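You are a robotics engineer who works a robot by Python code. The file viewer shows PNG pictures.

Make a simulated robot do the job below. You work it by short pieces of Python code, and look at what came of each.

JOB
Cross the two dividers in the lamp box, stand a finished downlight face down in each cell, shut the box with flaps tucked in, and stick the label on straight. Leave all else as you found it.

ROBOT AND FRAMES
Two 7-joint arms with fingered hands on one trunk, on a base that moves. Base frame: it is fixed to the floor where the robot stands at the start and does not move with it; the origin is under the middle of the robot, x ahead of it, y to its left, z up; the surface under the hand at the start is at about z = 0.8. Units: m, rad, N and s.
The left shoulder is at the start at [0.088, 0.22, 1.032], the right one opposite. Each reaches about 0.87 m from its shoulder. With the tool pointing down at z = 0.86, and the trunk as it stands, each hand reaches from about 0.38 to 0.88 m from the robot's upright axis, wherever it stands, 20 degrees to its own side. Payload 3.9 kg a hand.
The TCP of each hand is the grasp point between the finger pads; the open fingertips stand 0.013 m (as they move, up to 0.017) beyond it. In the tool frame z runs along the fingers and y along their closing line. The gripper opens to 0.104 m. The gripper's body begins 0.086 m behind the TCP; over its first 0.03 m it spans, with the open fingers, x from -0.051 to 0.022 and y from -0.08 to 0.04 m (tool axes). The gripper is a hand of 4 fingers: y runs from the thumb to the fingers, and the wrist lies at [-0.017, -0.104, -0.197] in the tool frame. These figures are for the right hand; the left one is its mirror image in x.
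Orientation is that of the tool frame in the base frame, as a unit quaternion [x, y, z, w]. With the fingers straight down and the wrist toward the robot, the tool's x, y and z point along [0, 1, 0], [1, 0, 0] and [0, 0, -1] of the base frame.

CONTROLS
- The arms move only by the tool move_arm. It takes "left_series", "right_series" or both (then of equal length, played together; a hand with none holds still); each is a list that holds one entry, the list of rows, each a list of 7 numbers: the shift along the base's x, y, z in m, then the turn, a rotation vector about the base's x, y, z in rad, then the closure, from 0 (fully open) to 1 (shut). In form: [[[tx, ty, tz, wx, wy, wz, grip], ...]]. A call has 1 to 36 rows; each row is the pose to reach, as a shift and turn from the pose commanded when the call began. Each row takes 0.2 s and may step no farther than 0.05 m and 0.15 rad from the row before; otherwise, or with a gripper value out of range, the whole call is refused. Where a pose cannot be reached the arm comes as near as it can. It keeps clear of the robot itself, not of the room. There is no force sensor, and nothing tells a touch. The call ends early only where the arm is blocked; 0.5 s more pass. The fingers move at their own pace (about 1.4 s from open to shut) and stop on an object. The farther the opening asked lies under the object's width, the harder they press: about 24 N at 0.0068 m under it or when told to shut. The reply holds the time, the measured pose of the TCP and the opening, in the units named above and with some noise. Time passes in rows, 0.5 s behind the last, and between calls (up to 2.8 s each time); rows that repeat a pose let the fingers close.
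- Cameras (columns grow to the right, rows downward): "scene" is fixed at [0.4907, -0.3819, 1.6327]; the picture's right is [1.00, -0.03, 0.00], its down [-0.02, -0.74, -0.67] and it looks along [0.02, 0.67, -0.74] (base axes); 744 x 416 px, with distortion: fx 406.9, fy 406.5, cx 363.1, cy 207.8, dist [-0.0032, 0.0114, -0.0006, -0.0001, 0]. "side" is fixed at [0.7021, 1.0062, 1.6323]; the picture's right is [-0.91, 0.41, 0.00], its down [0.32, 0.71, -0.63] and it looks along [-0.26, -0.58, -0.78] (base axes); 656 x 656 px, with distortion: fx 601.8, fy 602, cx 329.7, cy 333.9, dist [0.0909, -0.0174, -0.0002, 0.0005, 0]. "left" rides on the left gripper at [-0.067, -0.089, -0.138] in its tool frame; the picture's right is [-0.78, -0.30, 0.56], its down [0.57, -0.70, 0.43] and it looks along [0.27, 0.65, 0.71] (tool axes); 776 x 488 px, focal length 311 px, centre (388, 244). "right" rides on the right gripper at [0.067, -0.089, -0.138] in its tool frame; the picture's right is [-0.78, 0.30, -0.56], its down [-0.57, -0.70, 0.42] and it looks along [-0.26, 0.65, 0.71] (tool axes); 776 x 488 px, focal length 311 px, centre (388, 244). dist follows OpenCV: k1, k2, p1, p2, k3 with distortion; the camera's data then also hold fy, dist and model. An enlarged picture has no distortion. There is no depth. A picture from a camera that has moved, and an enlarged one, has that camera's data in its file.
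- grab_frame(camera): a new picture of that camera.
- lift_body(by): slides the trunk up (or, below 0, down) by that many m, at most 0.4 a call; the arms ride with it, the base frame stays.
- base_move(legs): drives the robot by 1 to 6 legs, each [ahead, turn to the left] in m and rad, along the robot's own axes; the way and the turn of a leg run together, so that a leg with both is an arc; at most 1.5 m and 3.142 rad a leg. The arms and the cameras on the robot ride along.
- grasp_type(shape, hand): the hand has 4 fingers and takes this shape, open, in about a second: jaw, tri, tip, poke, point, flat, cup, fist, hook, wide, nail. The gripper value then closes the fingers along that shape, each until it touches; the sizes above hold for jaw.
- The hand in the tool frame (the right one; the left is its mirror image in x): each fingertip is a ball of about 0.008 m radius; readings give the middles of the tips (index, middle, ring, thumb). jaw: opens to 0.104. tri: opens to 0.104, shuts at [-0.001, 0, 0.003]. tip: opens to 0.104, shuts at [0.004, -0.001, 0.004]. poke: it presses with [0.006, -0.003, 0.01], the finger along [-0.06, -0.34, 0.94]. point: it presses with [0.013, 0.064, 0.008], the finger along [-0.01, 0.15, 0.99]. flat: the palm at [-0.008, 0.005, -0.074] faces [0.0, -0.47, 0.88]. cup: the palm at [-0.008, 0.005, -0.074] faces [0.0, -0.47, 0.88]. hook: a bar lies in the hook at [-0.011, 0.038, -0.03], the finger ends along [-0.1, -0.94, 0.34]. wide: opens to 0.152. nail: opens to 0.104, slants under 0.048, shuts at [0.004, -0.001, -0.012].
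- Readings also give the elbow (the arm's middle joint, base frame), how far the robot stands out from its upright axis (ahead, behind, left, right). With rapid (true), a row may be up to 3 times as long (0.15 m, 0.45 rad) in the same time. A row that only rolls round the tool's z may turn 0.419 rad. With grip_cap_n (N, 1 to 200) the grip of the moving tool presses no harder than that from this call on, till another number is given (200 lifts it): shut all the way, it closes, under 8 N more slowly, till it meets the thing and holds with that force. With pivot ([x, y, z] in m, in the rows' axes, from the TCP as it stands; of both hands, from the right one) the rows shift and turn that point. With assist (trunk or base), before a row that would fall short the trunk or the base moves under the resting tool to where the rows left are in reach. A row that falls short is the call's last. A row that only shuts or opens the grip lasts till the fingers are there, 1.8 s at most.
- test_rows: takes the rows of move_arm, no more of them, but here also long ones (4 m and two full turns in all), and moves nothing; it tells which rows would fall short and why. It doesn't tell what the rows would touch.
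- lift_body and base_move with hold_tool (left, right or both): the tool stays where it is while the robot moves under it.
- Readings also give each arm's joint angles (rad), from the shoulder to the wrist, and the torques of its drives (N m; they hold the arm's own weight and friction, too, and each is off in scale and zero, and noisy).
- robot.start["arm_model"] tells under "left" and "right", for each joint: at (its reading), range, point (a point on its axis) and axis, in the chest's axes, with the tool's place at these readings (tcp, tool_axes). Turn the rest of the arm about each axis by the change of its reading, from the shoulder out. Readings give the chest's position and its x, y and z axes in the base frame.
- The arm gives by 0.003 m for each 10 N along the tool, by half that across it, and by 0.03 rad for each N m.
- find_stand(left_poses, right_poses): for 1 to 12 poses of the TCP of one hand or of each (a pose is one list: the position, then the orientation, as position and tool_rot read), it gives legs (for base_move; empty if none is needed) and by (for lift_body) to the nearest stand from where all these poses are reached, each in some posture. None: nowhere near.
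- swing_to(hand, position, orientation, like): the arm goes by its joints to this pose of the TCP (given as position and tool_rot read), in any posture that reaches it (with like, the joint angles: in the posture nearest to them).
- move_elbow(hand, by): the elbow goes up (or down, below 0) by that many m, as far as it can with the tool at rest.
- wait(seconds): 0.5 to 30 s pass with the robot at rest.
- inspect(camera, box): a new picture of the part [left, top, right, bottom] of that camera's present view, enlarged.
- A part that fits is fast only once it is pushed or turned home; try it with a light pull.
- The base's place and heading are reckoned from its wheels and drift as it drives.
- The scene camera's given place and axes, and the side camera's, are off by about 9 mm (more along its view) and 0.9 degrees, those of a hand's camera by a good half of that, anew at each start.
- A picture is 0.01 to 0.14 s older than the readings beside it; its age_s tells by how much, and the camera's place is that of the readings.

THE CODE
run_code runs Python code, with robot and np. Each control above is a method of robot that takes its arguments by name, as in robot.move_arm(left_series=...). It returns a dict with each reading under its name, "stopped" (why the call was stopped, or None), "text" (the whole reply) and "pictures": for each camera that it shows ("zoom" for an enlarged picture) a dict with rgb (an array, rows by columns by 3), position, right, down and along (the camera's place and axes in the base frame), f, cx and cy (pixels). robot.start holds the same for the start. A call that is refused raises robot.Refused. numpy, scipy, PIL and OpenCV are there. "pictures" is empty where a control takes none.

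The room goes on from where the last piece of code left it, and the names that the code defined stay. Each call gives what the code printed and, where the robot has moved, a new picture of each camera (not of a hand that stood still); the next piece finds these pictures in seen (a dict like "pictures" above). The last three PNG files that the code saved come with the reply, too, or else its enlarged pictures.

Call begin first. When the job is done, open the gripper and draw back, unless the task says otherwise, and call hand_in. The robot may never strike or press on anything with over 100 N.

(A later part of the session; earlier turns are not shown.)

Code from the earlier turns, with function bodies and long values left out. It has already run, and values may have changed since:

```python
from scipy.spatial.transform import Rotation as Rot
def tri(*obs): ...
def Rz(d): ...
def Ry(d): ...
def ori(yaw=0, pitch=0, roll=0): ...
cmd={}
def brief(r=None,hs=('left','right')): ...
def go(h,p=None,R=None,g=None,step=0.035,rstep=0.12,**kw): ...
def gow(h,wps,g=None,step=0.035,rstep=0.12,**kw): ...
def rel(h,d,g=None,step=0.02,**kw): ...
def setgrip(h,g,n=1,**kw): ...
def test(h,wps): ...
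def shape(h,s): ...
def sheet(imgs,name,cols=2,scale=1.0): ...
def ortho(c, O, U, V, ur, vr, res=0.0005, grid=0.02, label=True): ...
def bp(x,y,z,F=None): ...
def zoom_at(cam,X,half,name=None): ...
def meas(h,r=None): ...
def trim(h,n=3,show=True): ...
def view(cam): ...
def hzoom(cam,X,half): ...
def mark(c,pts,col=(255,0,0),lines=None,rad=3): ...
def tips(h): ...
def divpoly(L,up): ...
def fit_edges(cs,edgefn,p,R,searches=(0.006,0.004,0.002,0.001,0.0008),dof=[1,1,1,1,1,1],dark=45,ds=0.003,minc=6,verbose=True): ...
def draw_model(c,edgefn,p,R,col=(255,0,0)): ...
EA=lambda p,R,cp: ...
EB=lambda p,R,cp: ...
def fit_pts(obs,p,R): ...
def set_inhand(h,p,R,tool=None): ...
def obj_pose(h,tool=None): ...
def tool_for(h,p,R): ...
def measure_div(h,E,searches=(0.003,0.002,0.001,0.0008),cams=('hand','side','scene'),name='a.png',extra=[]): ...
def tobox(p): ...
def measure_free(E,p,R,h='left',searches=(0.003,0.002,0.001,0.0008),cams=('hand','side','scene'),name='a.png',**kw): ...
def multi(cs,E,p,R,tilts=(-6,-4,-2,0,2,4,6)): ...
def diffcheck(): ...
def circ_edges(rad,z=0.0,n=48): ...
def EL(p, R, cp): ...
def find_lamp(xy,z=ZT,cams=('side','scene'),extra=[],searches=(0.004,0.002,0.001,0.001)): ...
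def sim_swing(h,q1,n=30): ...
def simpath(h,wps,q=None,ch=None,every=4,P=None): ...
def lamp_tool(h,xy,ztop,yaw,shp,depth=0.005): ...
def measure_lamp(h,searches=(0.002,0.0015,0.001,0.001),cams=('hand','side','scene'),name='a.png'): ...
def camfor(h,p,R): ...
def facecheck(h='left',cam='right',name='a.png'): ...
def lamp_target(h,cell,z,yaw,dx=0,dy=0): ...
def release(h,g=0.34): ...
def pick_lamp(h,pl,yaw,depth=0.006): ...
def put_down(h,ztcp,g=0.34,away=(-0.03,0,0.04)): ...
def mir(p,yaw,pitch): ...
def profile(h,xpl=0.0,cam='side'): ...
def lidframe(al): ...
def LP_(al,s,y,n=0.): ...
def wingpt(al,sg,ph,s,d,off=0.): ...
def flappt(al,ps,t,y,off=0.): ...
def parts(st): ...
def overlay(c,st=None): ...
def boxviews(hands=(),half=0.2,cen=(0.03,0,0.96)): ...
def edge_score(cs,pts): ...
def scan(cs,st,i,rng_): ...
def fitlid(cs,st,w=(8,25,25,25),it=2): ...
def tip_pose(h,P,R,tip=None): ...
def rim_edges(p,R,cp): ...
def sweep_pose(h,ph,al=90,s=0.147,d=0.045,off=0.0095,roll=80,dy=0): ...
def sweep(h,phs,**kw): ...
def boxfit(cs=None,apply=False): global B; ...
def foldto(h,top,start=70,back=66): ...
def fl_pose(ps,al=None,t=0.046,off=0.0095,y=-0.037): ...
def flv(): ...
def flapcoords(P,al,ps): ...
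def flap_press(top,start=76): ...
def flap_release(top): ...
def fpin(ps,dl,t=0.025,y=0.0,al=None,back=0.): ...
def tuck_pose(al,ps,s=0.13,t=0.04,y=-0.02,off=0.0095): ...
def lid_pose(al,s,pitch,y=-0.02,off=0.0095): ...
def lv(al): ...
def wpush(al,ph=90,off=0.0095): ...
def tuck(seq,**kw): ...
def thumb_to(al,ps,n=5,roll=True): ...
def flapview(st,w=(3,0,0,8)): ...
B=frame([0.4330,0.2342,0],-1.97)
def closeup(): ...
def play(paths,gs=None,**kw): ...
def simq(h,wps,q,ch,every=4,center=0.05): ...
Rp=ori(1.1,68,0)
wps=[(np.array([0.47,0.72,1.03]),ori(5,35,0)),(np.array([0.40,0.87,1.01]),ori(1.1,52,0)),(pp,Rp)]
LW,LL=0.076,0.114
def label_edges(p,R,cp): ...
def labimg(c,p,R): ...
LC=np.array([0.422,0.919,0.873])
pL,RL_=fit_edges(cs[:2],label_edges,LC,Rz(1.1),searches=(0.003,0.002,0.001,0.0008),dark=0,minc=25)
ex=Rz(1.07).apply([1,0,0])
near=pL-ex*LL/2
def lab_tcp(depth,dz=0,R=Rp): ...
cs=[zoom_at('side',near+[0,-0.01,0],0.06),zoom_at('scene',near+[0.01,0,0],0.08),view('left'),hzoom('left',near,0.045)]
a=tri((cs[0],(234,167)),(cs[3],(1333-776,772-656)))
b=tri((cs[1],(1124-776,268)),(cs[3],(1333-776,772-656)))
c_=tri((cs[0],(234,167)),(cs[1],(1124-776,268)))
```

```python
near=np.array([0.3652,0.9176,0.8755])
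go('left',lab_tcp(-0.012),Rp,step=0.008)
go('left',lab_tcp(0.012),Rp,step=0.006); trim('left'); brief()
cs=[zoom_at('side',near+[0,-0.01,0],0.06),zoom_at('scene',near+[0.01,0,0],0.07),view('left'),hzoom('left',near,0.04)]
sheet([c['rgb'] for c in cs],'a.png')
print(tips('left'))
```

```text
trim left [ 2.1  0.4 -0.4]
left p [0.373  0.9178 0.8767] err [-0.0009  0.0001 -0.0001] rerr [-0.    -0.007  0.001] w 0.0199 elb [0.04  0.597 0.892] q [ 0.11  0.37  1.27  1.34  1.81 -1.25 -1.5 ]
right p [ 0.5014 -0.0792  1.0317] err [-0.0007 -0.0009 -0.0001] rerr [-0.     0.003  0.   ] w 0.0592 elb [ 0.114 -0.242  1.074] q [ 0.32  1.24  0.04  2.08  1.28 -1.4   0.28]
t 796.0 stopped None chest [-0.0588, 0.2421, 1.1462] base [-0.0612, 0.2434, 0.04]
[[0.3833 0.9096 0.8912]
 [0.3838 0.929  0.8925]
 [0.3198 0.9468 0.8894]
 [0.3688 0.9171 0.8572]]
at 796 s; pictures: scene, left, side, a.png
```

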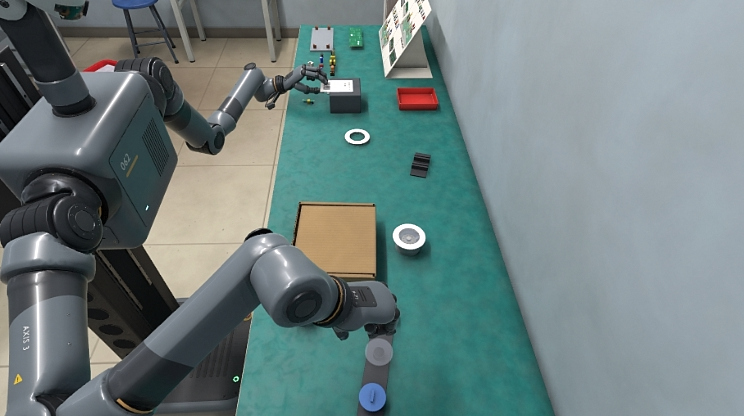

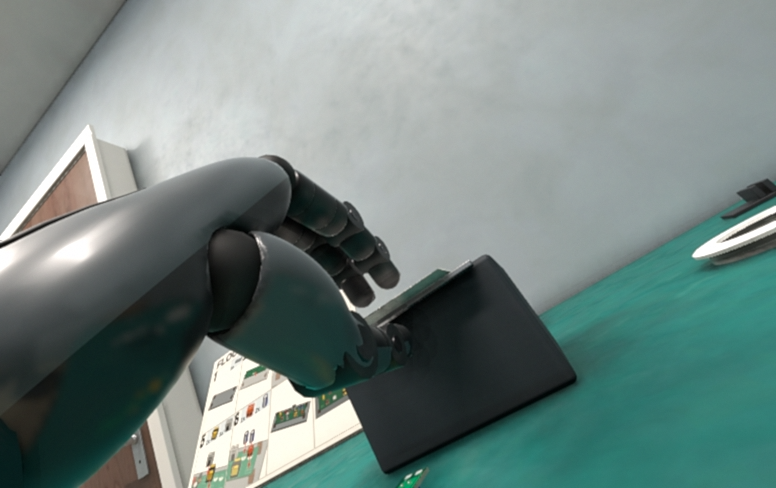

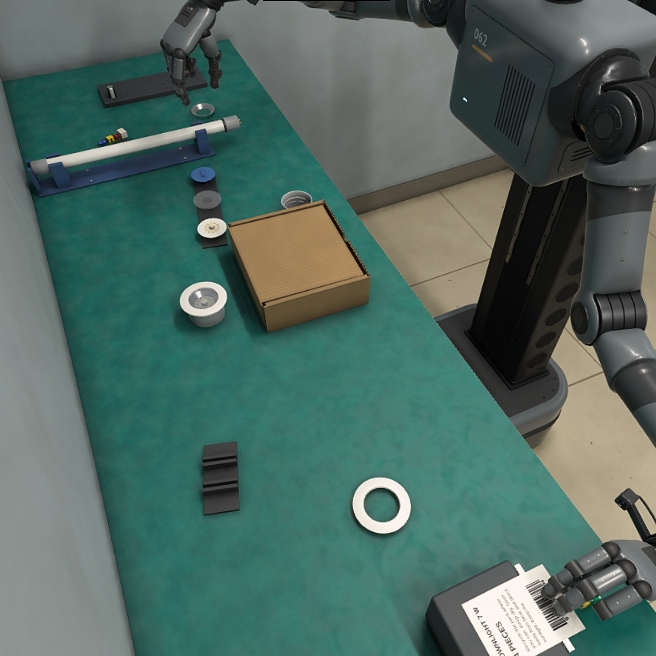

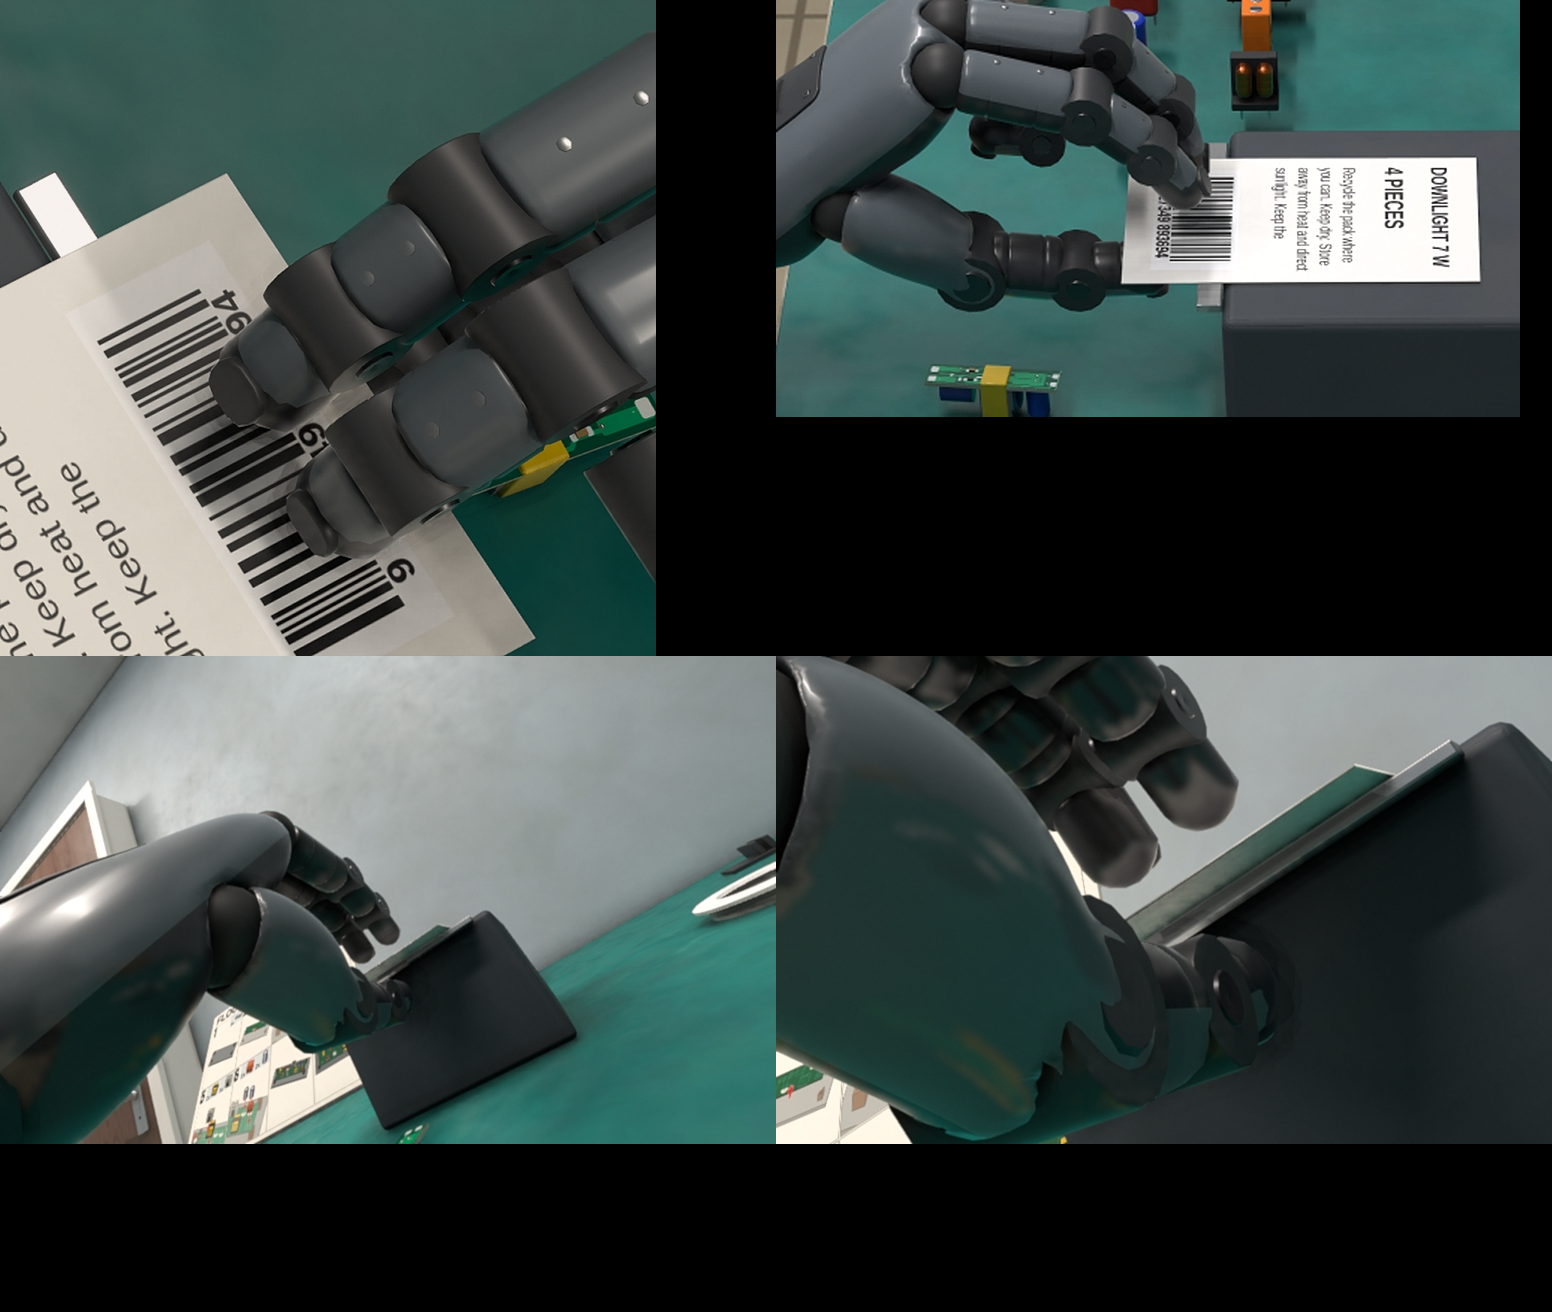

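```python
Rp=ori(1.1,71,0)
go('left',lab_tcp(0.014,R=Rp),Rp,step=0.003)
setgrip('left',0.9,grip_cap_n=6); setgrip('left',0.96,grip_cap_n=6); setgrip('left',1.0,n=3,grip_cap_n=8)
brief()
cs=[zoom_at('side',pL+[-0.02,-0.01,0],0.08),zoom_at('scene',pL+[-0.02,0,0],0.08),view('left'),hzoom('left',near,0.04)]
sheet([c['rgb'] for c in cs],'a.png')
print(tips('left'))
```

```text
left p [0.3751 0.918  0.8775] err [-0.0008  0.0002  0.0009] rerr [-0.001 -0.007  0.003] w 0.0002 elb [0.048 0.6   0.887] q [ 0.13  0.37  1.3   1.29  1.85 -1.27 -1.55]
right p [ 0.5014 -0.0793  1.0317] err [-0.0007 -0.001  -0.0001] rerr [-0.     0.003  0.   ] w 0.0592 elb [ 0.114 -0.242  1.074] q [ 0.32  1.24  0.04  2.08  1.28 -1.4   0.28]
t 800.2 stopped None chest [-0.0589, 0.242, 1.1462] base [-0.0612, 0.2434, 0.04]
[[0.3811 0.9112 0.8819]
 [0.3802 0.9286 0.8817]
 [0.3135 0.947  0.8913]
 [0.3753 0.9181 0.8691]]
at 800 s; pictures: scene, left, side, a.png
```

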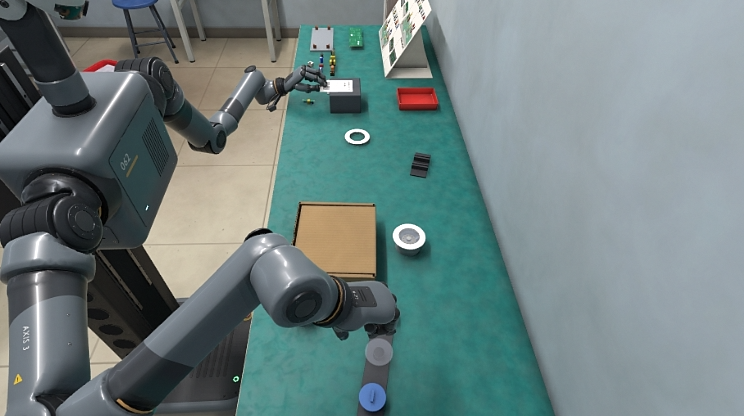

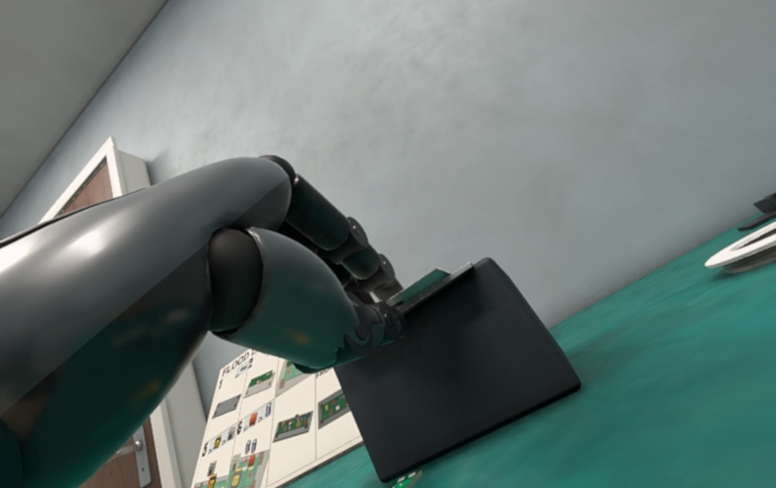

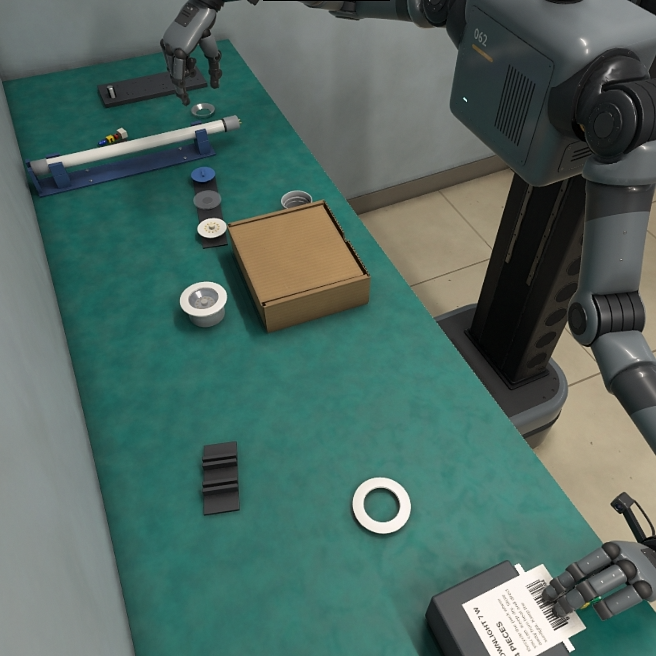

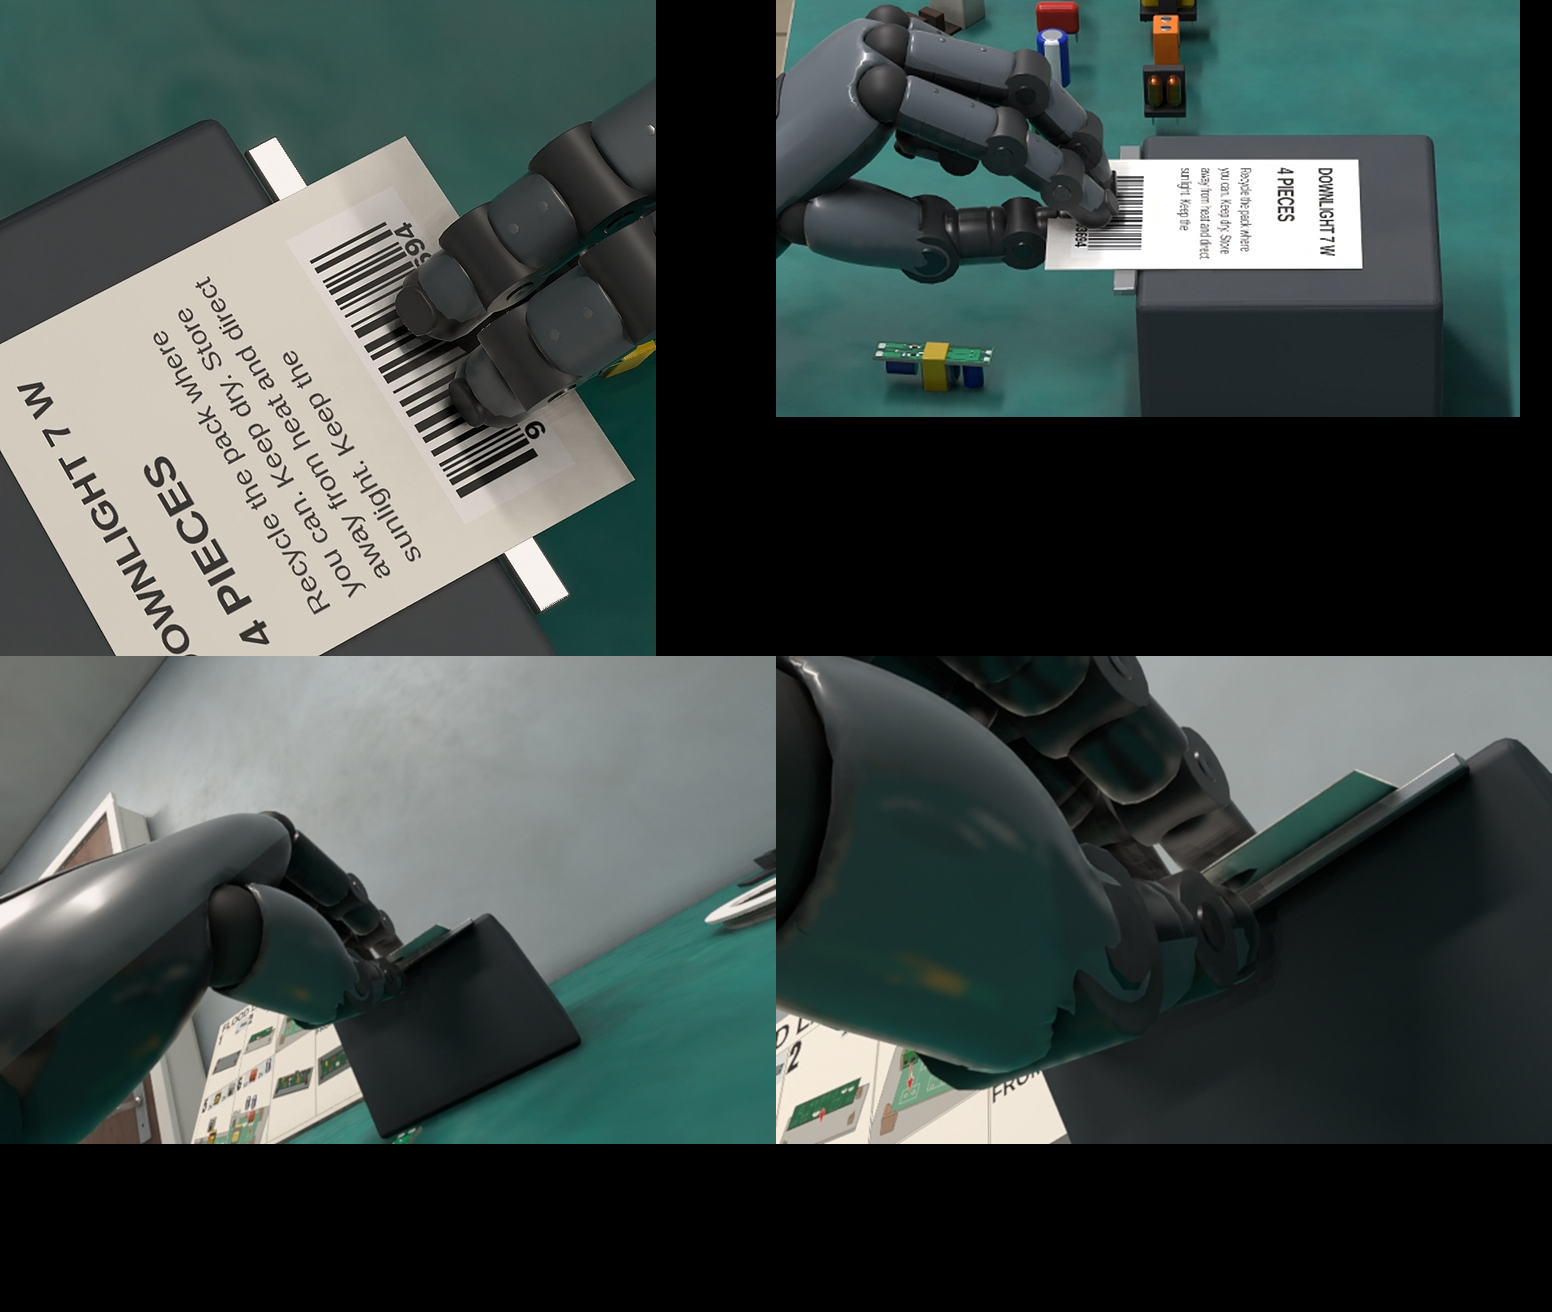

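```python
P0=cmd['left'][0].copy()
def peel(hh): 
    r=0.1; return P0+ex*(r-np.sqrt(r*r-hh*hh))+[0,0,hh]
play({'left':[(peel(hh),Rp) for hh in np.arange(0.0025,0.0151,0.0025)]})
brief()
def lviews(c0):
    return [zoom_at('side',c0+[-0.01,-0.01,0],0.09),zoom_at('scene',c0+[-0.01,0,0],0.08),view('left'),hzoom('left',c0+[-0.02,0,0],0.06)]
cs=lviews(pL); sheet([c['rgb'] for c in cs],'a.png')
```

```text
left p [0.375  0.9175 0.8902] err [-0.002  -0.0003 -0.0014] rerr [-0.003 -0.006 -0.002] w 0.0002 elb [0.045 0.597 0.89 ] q [ 0.13  0.36  1.29  1.34  1.84 -1.25 -1.51]
right p [ 0.5014 -0.0793  1.0317] err [-0.0007 -0.001  -0.0001] rerr [-0.     0.003  0.   ] w 0.0592 elb [ 0.114 -0.242  1.074] q [ 0.32  1.24  0.04  2.08  1.28 -1.4   0.28]
t 801.7 stopped None chest [-0.0589, 0.2421, 1.1462] base [-0.0612, 0.2434, 0.04]
at 802 s; pictures: scene, left, side, a.png
```

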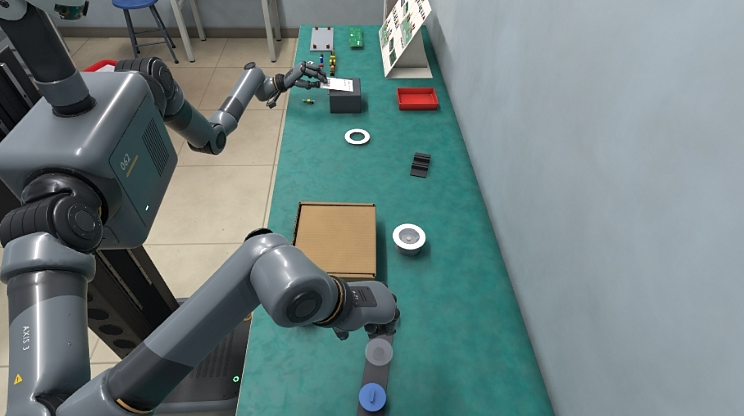

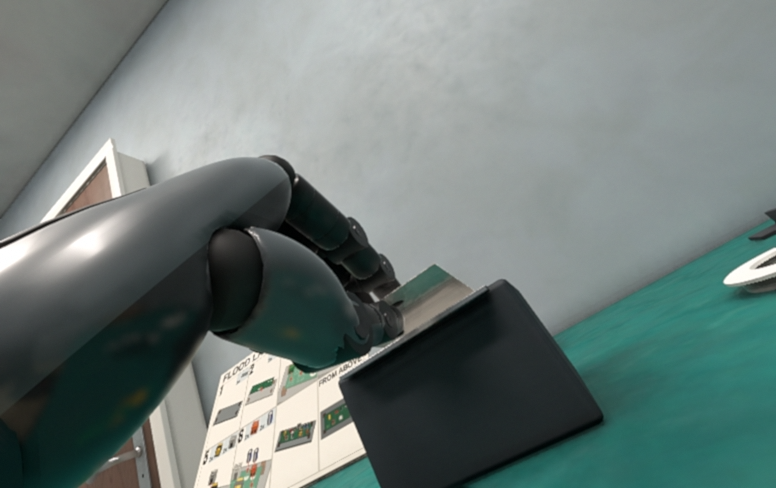

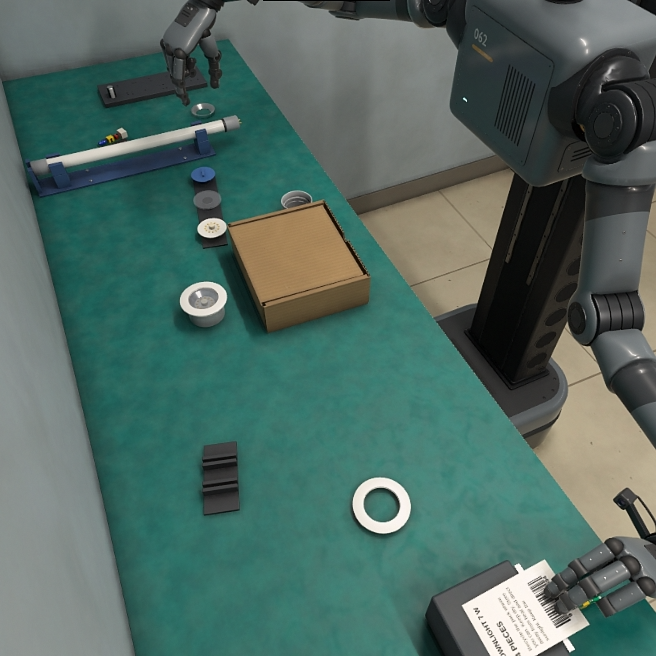

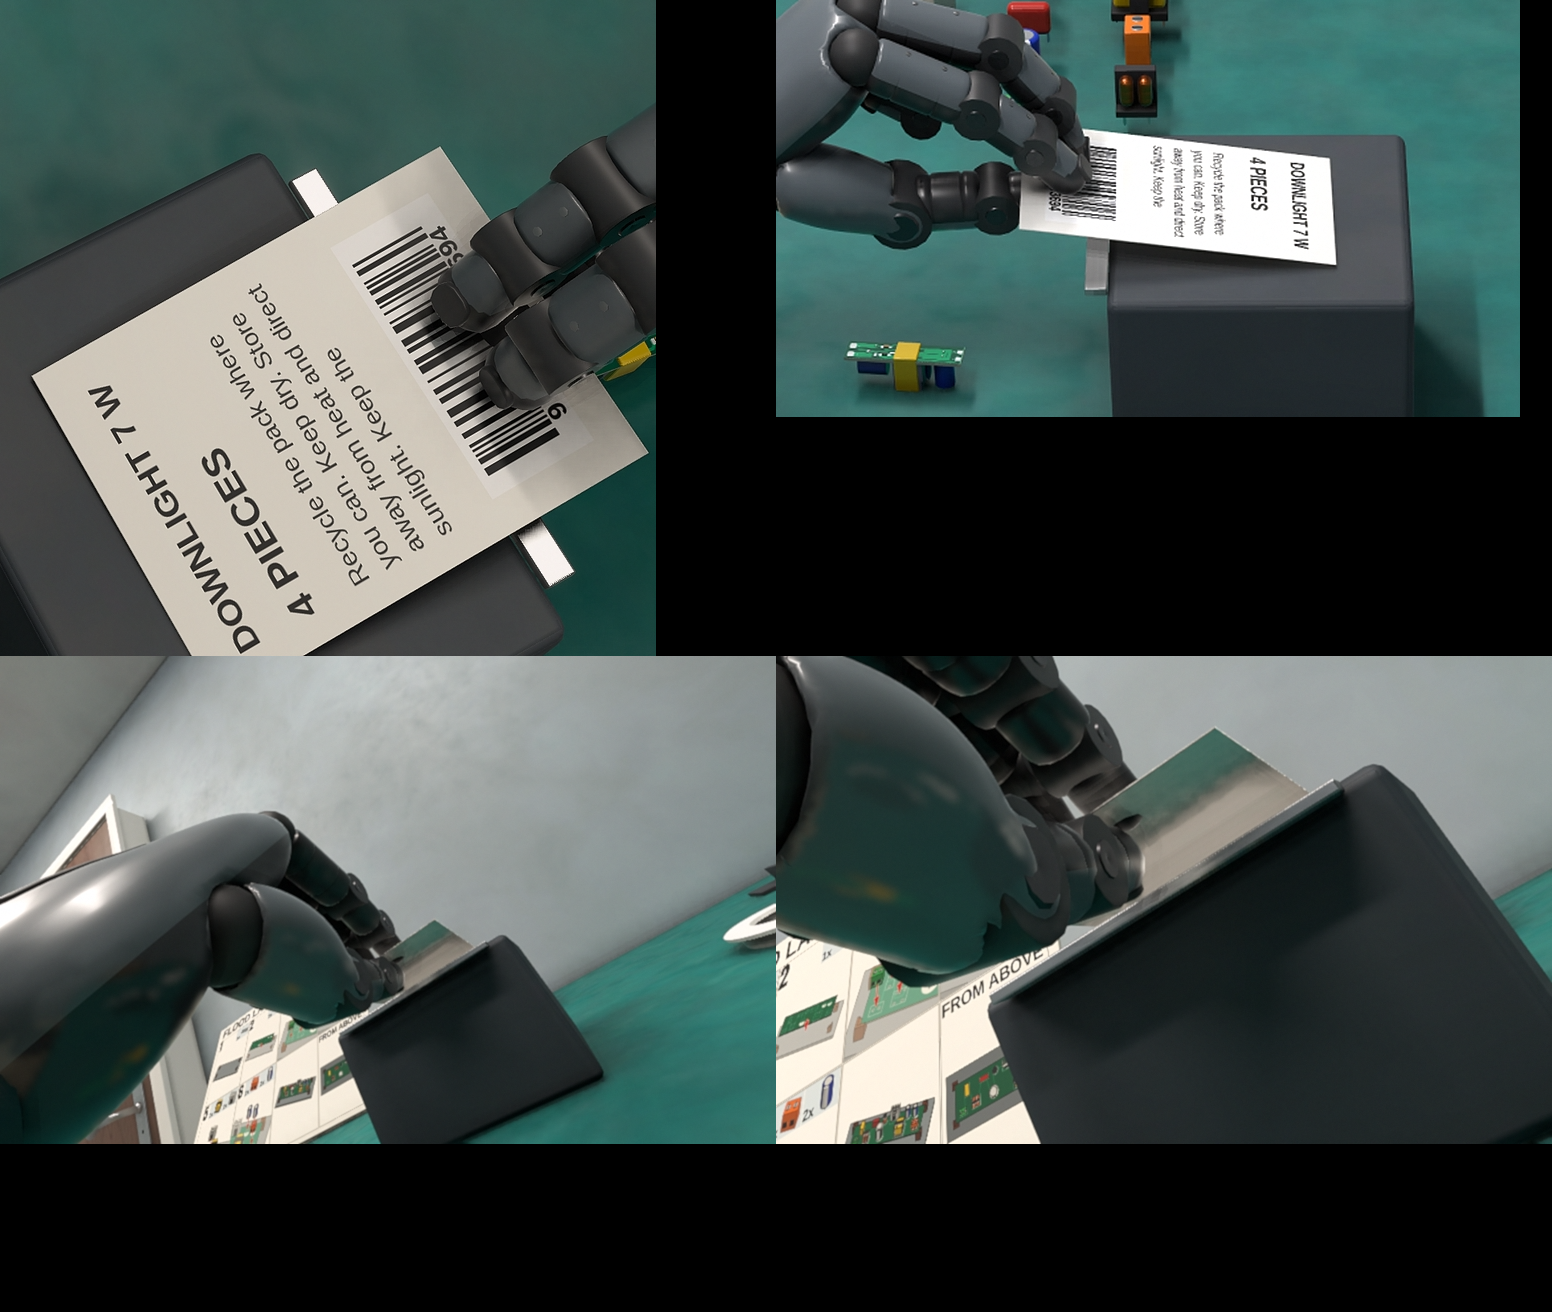

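```python
play({'left':[(peel(hh),Rp) for hh in np.arange(0.019,0.036,0.004)]})
rel('left',[0,0,0.04],step=0.008); brief()
p,R=meas('left')
M=R.as_matrix()
Rl0=Rot.from_matrix(np.c_[M[:,2],M[:,0],M[:,1]])  # label x=tool z, y=tool x, z=tool y
print(np.linalg.det(np.c_[M[:,2],M[:,0],M[:,1]]))
pl0=p+M[:,2]*(0.0035+LL/2-0.014)
cs=lviews(pl0); sheet([labimg(c,pl0,Rl0) for c in cs],'a.png')
```

```text
left p [0.3802 0.9176 0.9499] err [-0.002  -0.0003 -0.0017] rerr [-0.001 -0.007  0.001] w 0.0002 elb [0.043 0.598 0.891] q [ 0.12  0.37  1.26  1.51  1.79 -1.18 -1.34]
right p [ 0.5014 -0.0793  1.0317] err [-0.0007 -0.001  -0.0001] rerr [-0.     0.003  0.   ] w 0.0592 elb [ 0.114 -0.242  1.074] q [ 0.32  1.24  0.04  2.08  1.28 -1.4   0.28]
t 804.5 stopped None chest [-0.0589, 0.242, 1.1462] base [-0.0612, 0.2434, 0.04]
1.0
at 805 s; pictures: scene, left, side, a.png
```

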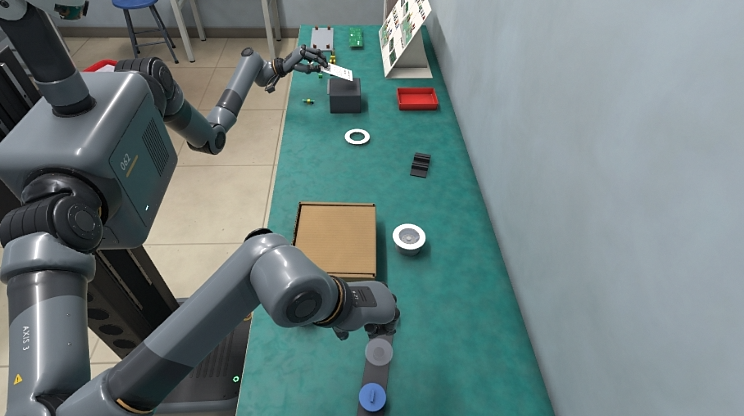

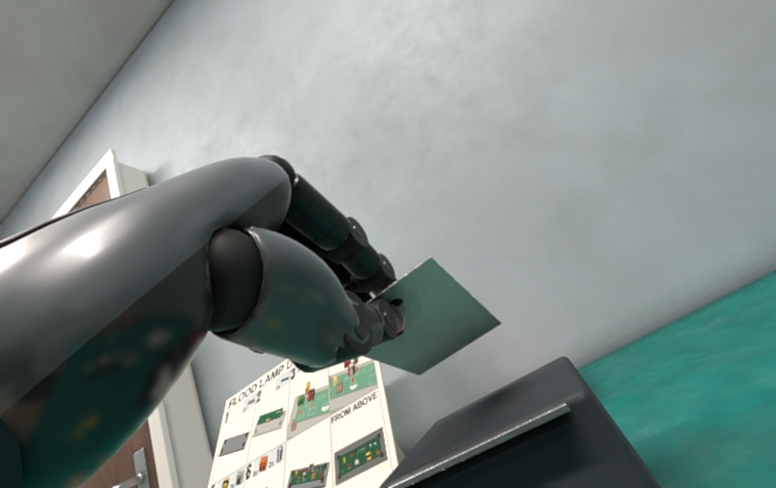

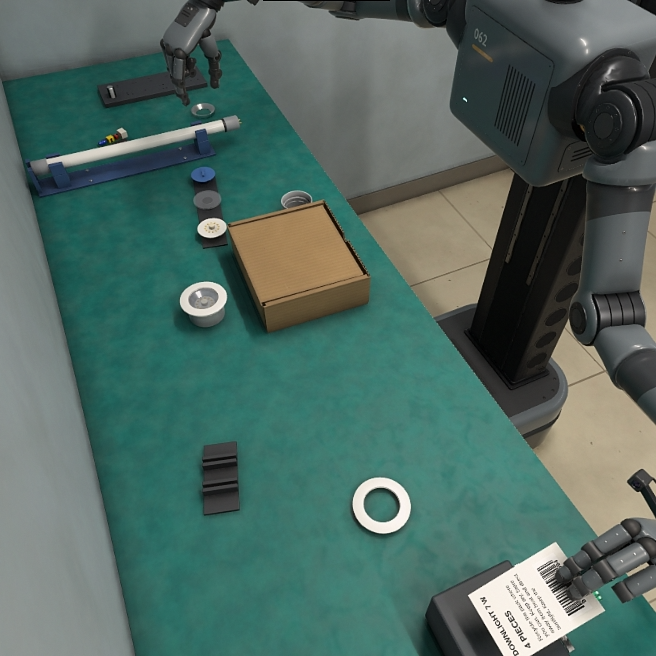

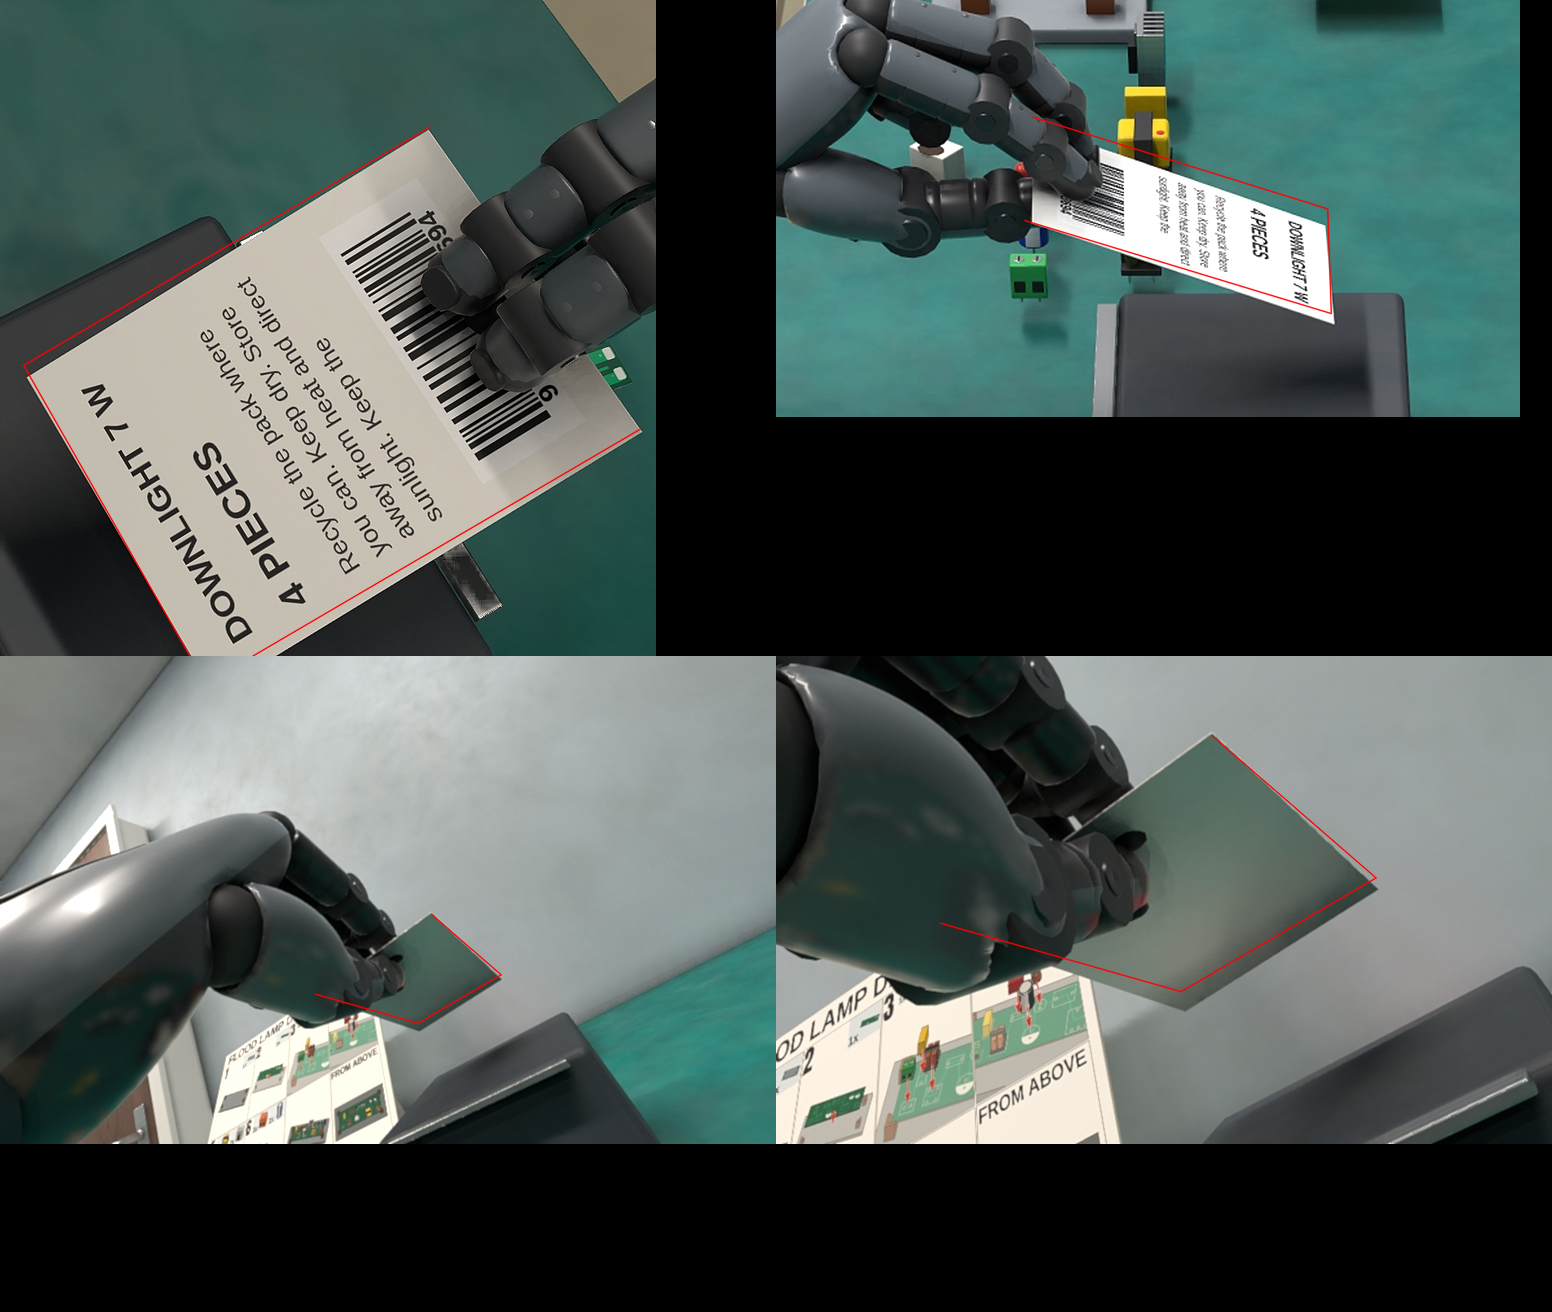

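```python
wps=[(np.array([0.41,0.87,1.03]),ori(1,55,0)),(np.array([0.49,0.72,1.06]),ori(1,38,0)),(np.array([0.53,0.52,1.06]),ori(0,30,0)),(np.array([0.49,0.33,1.05]),ori(-2,42,0)),(np.array([0.42,0.24,1.0]),ori(-2,62,0)),(np.array([0.39,0.235,0.91]),ori(-2,72,0))]
simpath('left',wps,every=3)
print(test('left',wps))
```

```text
[0.391 0.902 0.978] e 0.000 mg 0.77 [ 0.08  0.37  1.17  1.67  1.67 -1.1  -1.15] [7.709 7.65  7.452 7.447 7.402 7.494]
[0.426 0.84  1.036] e 0.000 mg 0.52 [ 0.    0.46  0.91  1.99  1.26 -1.01 -0.6 ] [7.71  7.63  7.419 7.404 7.362 7.455]
[0.474 0.75  1.054] e 0.000 mg 0.36 [ 0.05  0.51  0.63  2.15  0.86 -1.08 -0.19] [7.71  7.612 7.42  7.388 7.355 7.449]
[0.503 0.653 1.06 ] e 0.000 mg 0.26 [ 0.13  0.53  0.35  2.25  0.57 -1.18  0.11] [7.703 7.607 7.449 7.404 7.377 7.471]
[0.523 0.553 1.06 ] e 0.000 mg 0.23 [ 0.25  0.53  0.05  2.28  0.32 -1.3   0.35] [7.682 7.606 7.491 7.438 7.416 7.508]
[0.517 0.457 1.057] e 0.000 mg 0.17 [ 0.29  0.46 -0.23  2.34  0.03 -1.32  0.53] [7.694 7.64  7.565 7.507 7.483 7.578]
[0.497 0.362 1.052] e 0.000 mg 0.18 [ 0.28  0.34 -0.53  2.34 -0.34 -1.28  0.67] [7.706 7.695 7.652 7.593 7.565 7.662]
[0.455 0.285 1.025] e 0.000 mg 0.26 [ 0.12  0.29 -0.82  2.26 -0.89 -1.07  0.95] [7.709 7.773 7.761 7.708 7.67  7.768]
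[0.41  0.238 0.97 ] e 0.000 mg 0.46 [ 0.01  0.37 -0.99  2.05 -1.51 -0.97  1.51] [7.71  7.795 7.829 7.82  7.773 7.871]
[0.39  0.235 0.91 ] e 0.000 mg 0.65 [ 0.03  0.45 -1.07  1.87 -1.76 -1.1   1.86] [7.71  7.777 7.828 7.877 7.827 7.923]
worst clear 7.353 margin 0.16019807562282962
every row is in reach
left fingertips at the last pose, as now bent (base frame): [[0.394, 0.231, 0.913], [0.395, 0.249, 0.913], [0.328, 0.27, 0.925], [0.39, 0.238, 0.901]]
at 805 s; pictures: scene, side
```

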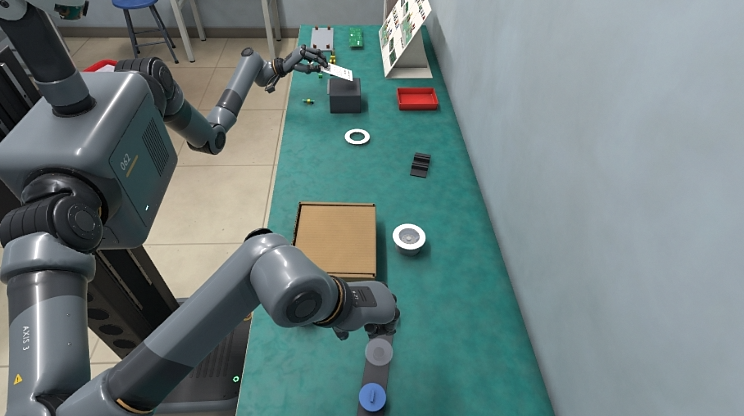

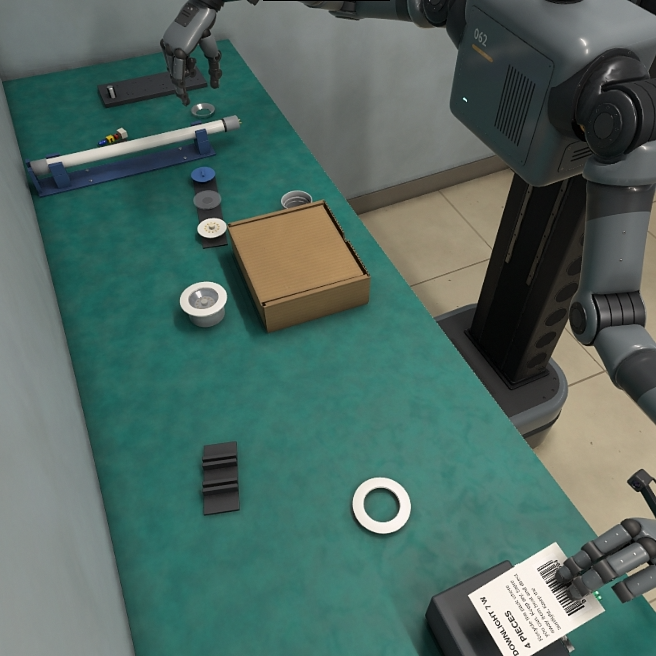

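```python
cs=[zoom_at('side',bp(0,0,0.869),0.14),zoom_at('scene',bp(0,0,0.869),0.11)]
sheet([ortho(c,bp(0,0,0.8705),-B['ey'],B['ex'],(-0.13,0.13),(-0.12,0.12),res=0.0004,grid=0.05) for c in cs],'a.png')
gow('left',wps[:5],step=0.028); 
go('left',[0.395,0.235,0.975],ori(-2,70,0),step=0.02); trim('left'); brief()
```

```text
trim left [-1.8 -1.3  0.9]
left p [0.3956 0.2354 0.974 ] err [ 0.0006  0.0004 -0.001 ] rerr [ 0.     0.003 -0.001] w 0.0002 elb [0.008 0.549 0.873] q [-0.03  0.38 -1.    2.04 -1.66 -0.97  1.61]
right p [ 0.5011 -0.0802  1.0299] err [-0.001  -0.0019 -0.0019] rerr [-0.     0.003  0.   ] w 0.0592 elb [ 0.117 -0.241  1.072] q [ 0.32  1.24  0.04  2.08  1.28 -1.4   0.28]
t 813.9 stopped None chest [-0.0589, 0.2421, 1.1468] base [-0.0612, 0.2434, 0.04]
at 814 s; pictures: scene, left, side, a.png
```

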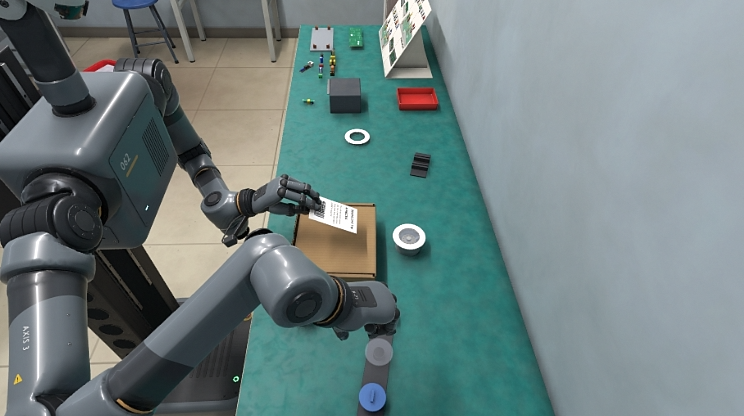

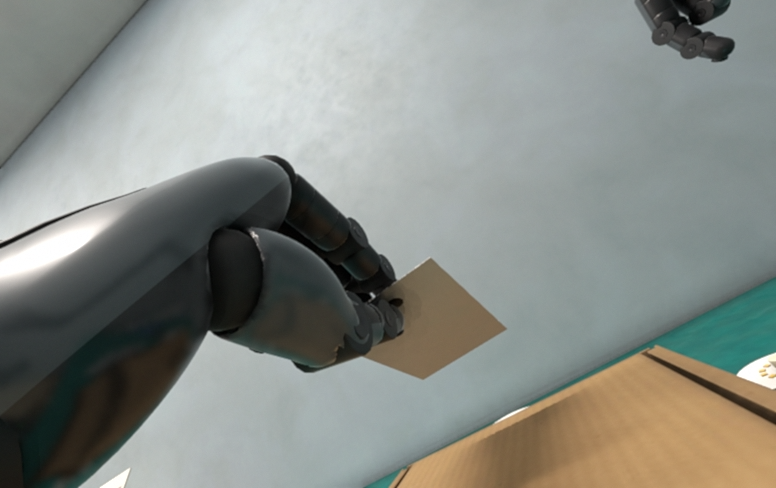

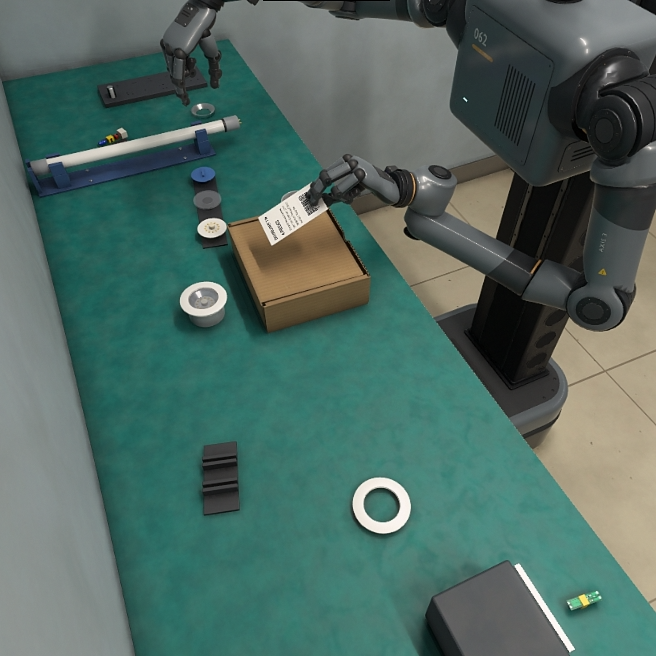

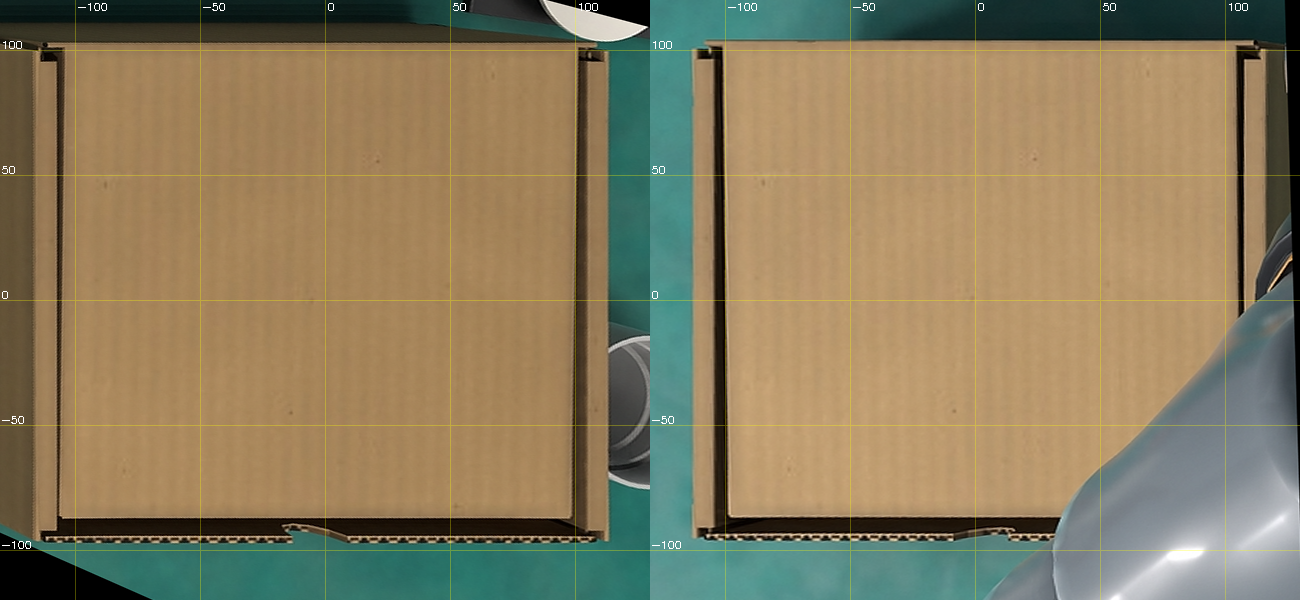

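```python
p,R=meas('left'); M=R.as_matrix()
Rl0=Rot.from_matrix(np.c_[M[:,2],M[:,0],M[:,1]])*Ry(5); pl0=p+M[:,2]*0.0035+Rl0.apply([LL/2-0.0125,0,0])
def labfit(p0,R0_,searches=(0.005,0.003,0.002,0.001,0.0008),use=(0,1,2),dof=[1]*6):
    cs=[zoom_at('side',p0,0.08),zoom_at('scene',p0,0.07),hzoom('left',p0,0.06)]
    p,R=fit_edges([cs[i] for i in use],label_edges,p0,R0_,searches=searches,dark=45,minc=12,dof=dof)
    sheet([labimg(c,p,R) for c in cs],'a.png'); return p,R
pl,Rl=labfit(pl0,Rl0)
def labrep(pl,Rl):
    print('corners',tobox(np.array([pl+Rl.apply(e[0]) for e in label_edges(pl,Rl,None)])).round(4))
    ey_=Rl.apply([0,1,0]); print('far edge yaw vs box %.2f roll %.2f'%(np.degrees(np.arctan2(-ey_@B['ex'],ey_@B['ey'])),np.degrees(np.arcsin(ey_[2]))))
labrep(pl,Rl)
```

```text
fit n [85, 93, 89] res mm 0.18 p [0.438  0.2335 0.9529] rpy [-1.36 24.31 -2.33]
corners [[-0.0468 -0.0382  0.9772]
 [ 0.0571 -0.0388  0.9303]
 [ 0.0568  0.0371  0.9287]
 [-0.047   0.0378  0.9756]]
far edge yaw vs box 0.20 roll -1.24
at 814 s; pictures: a.png
```

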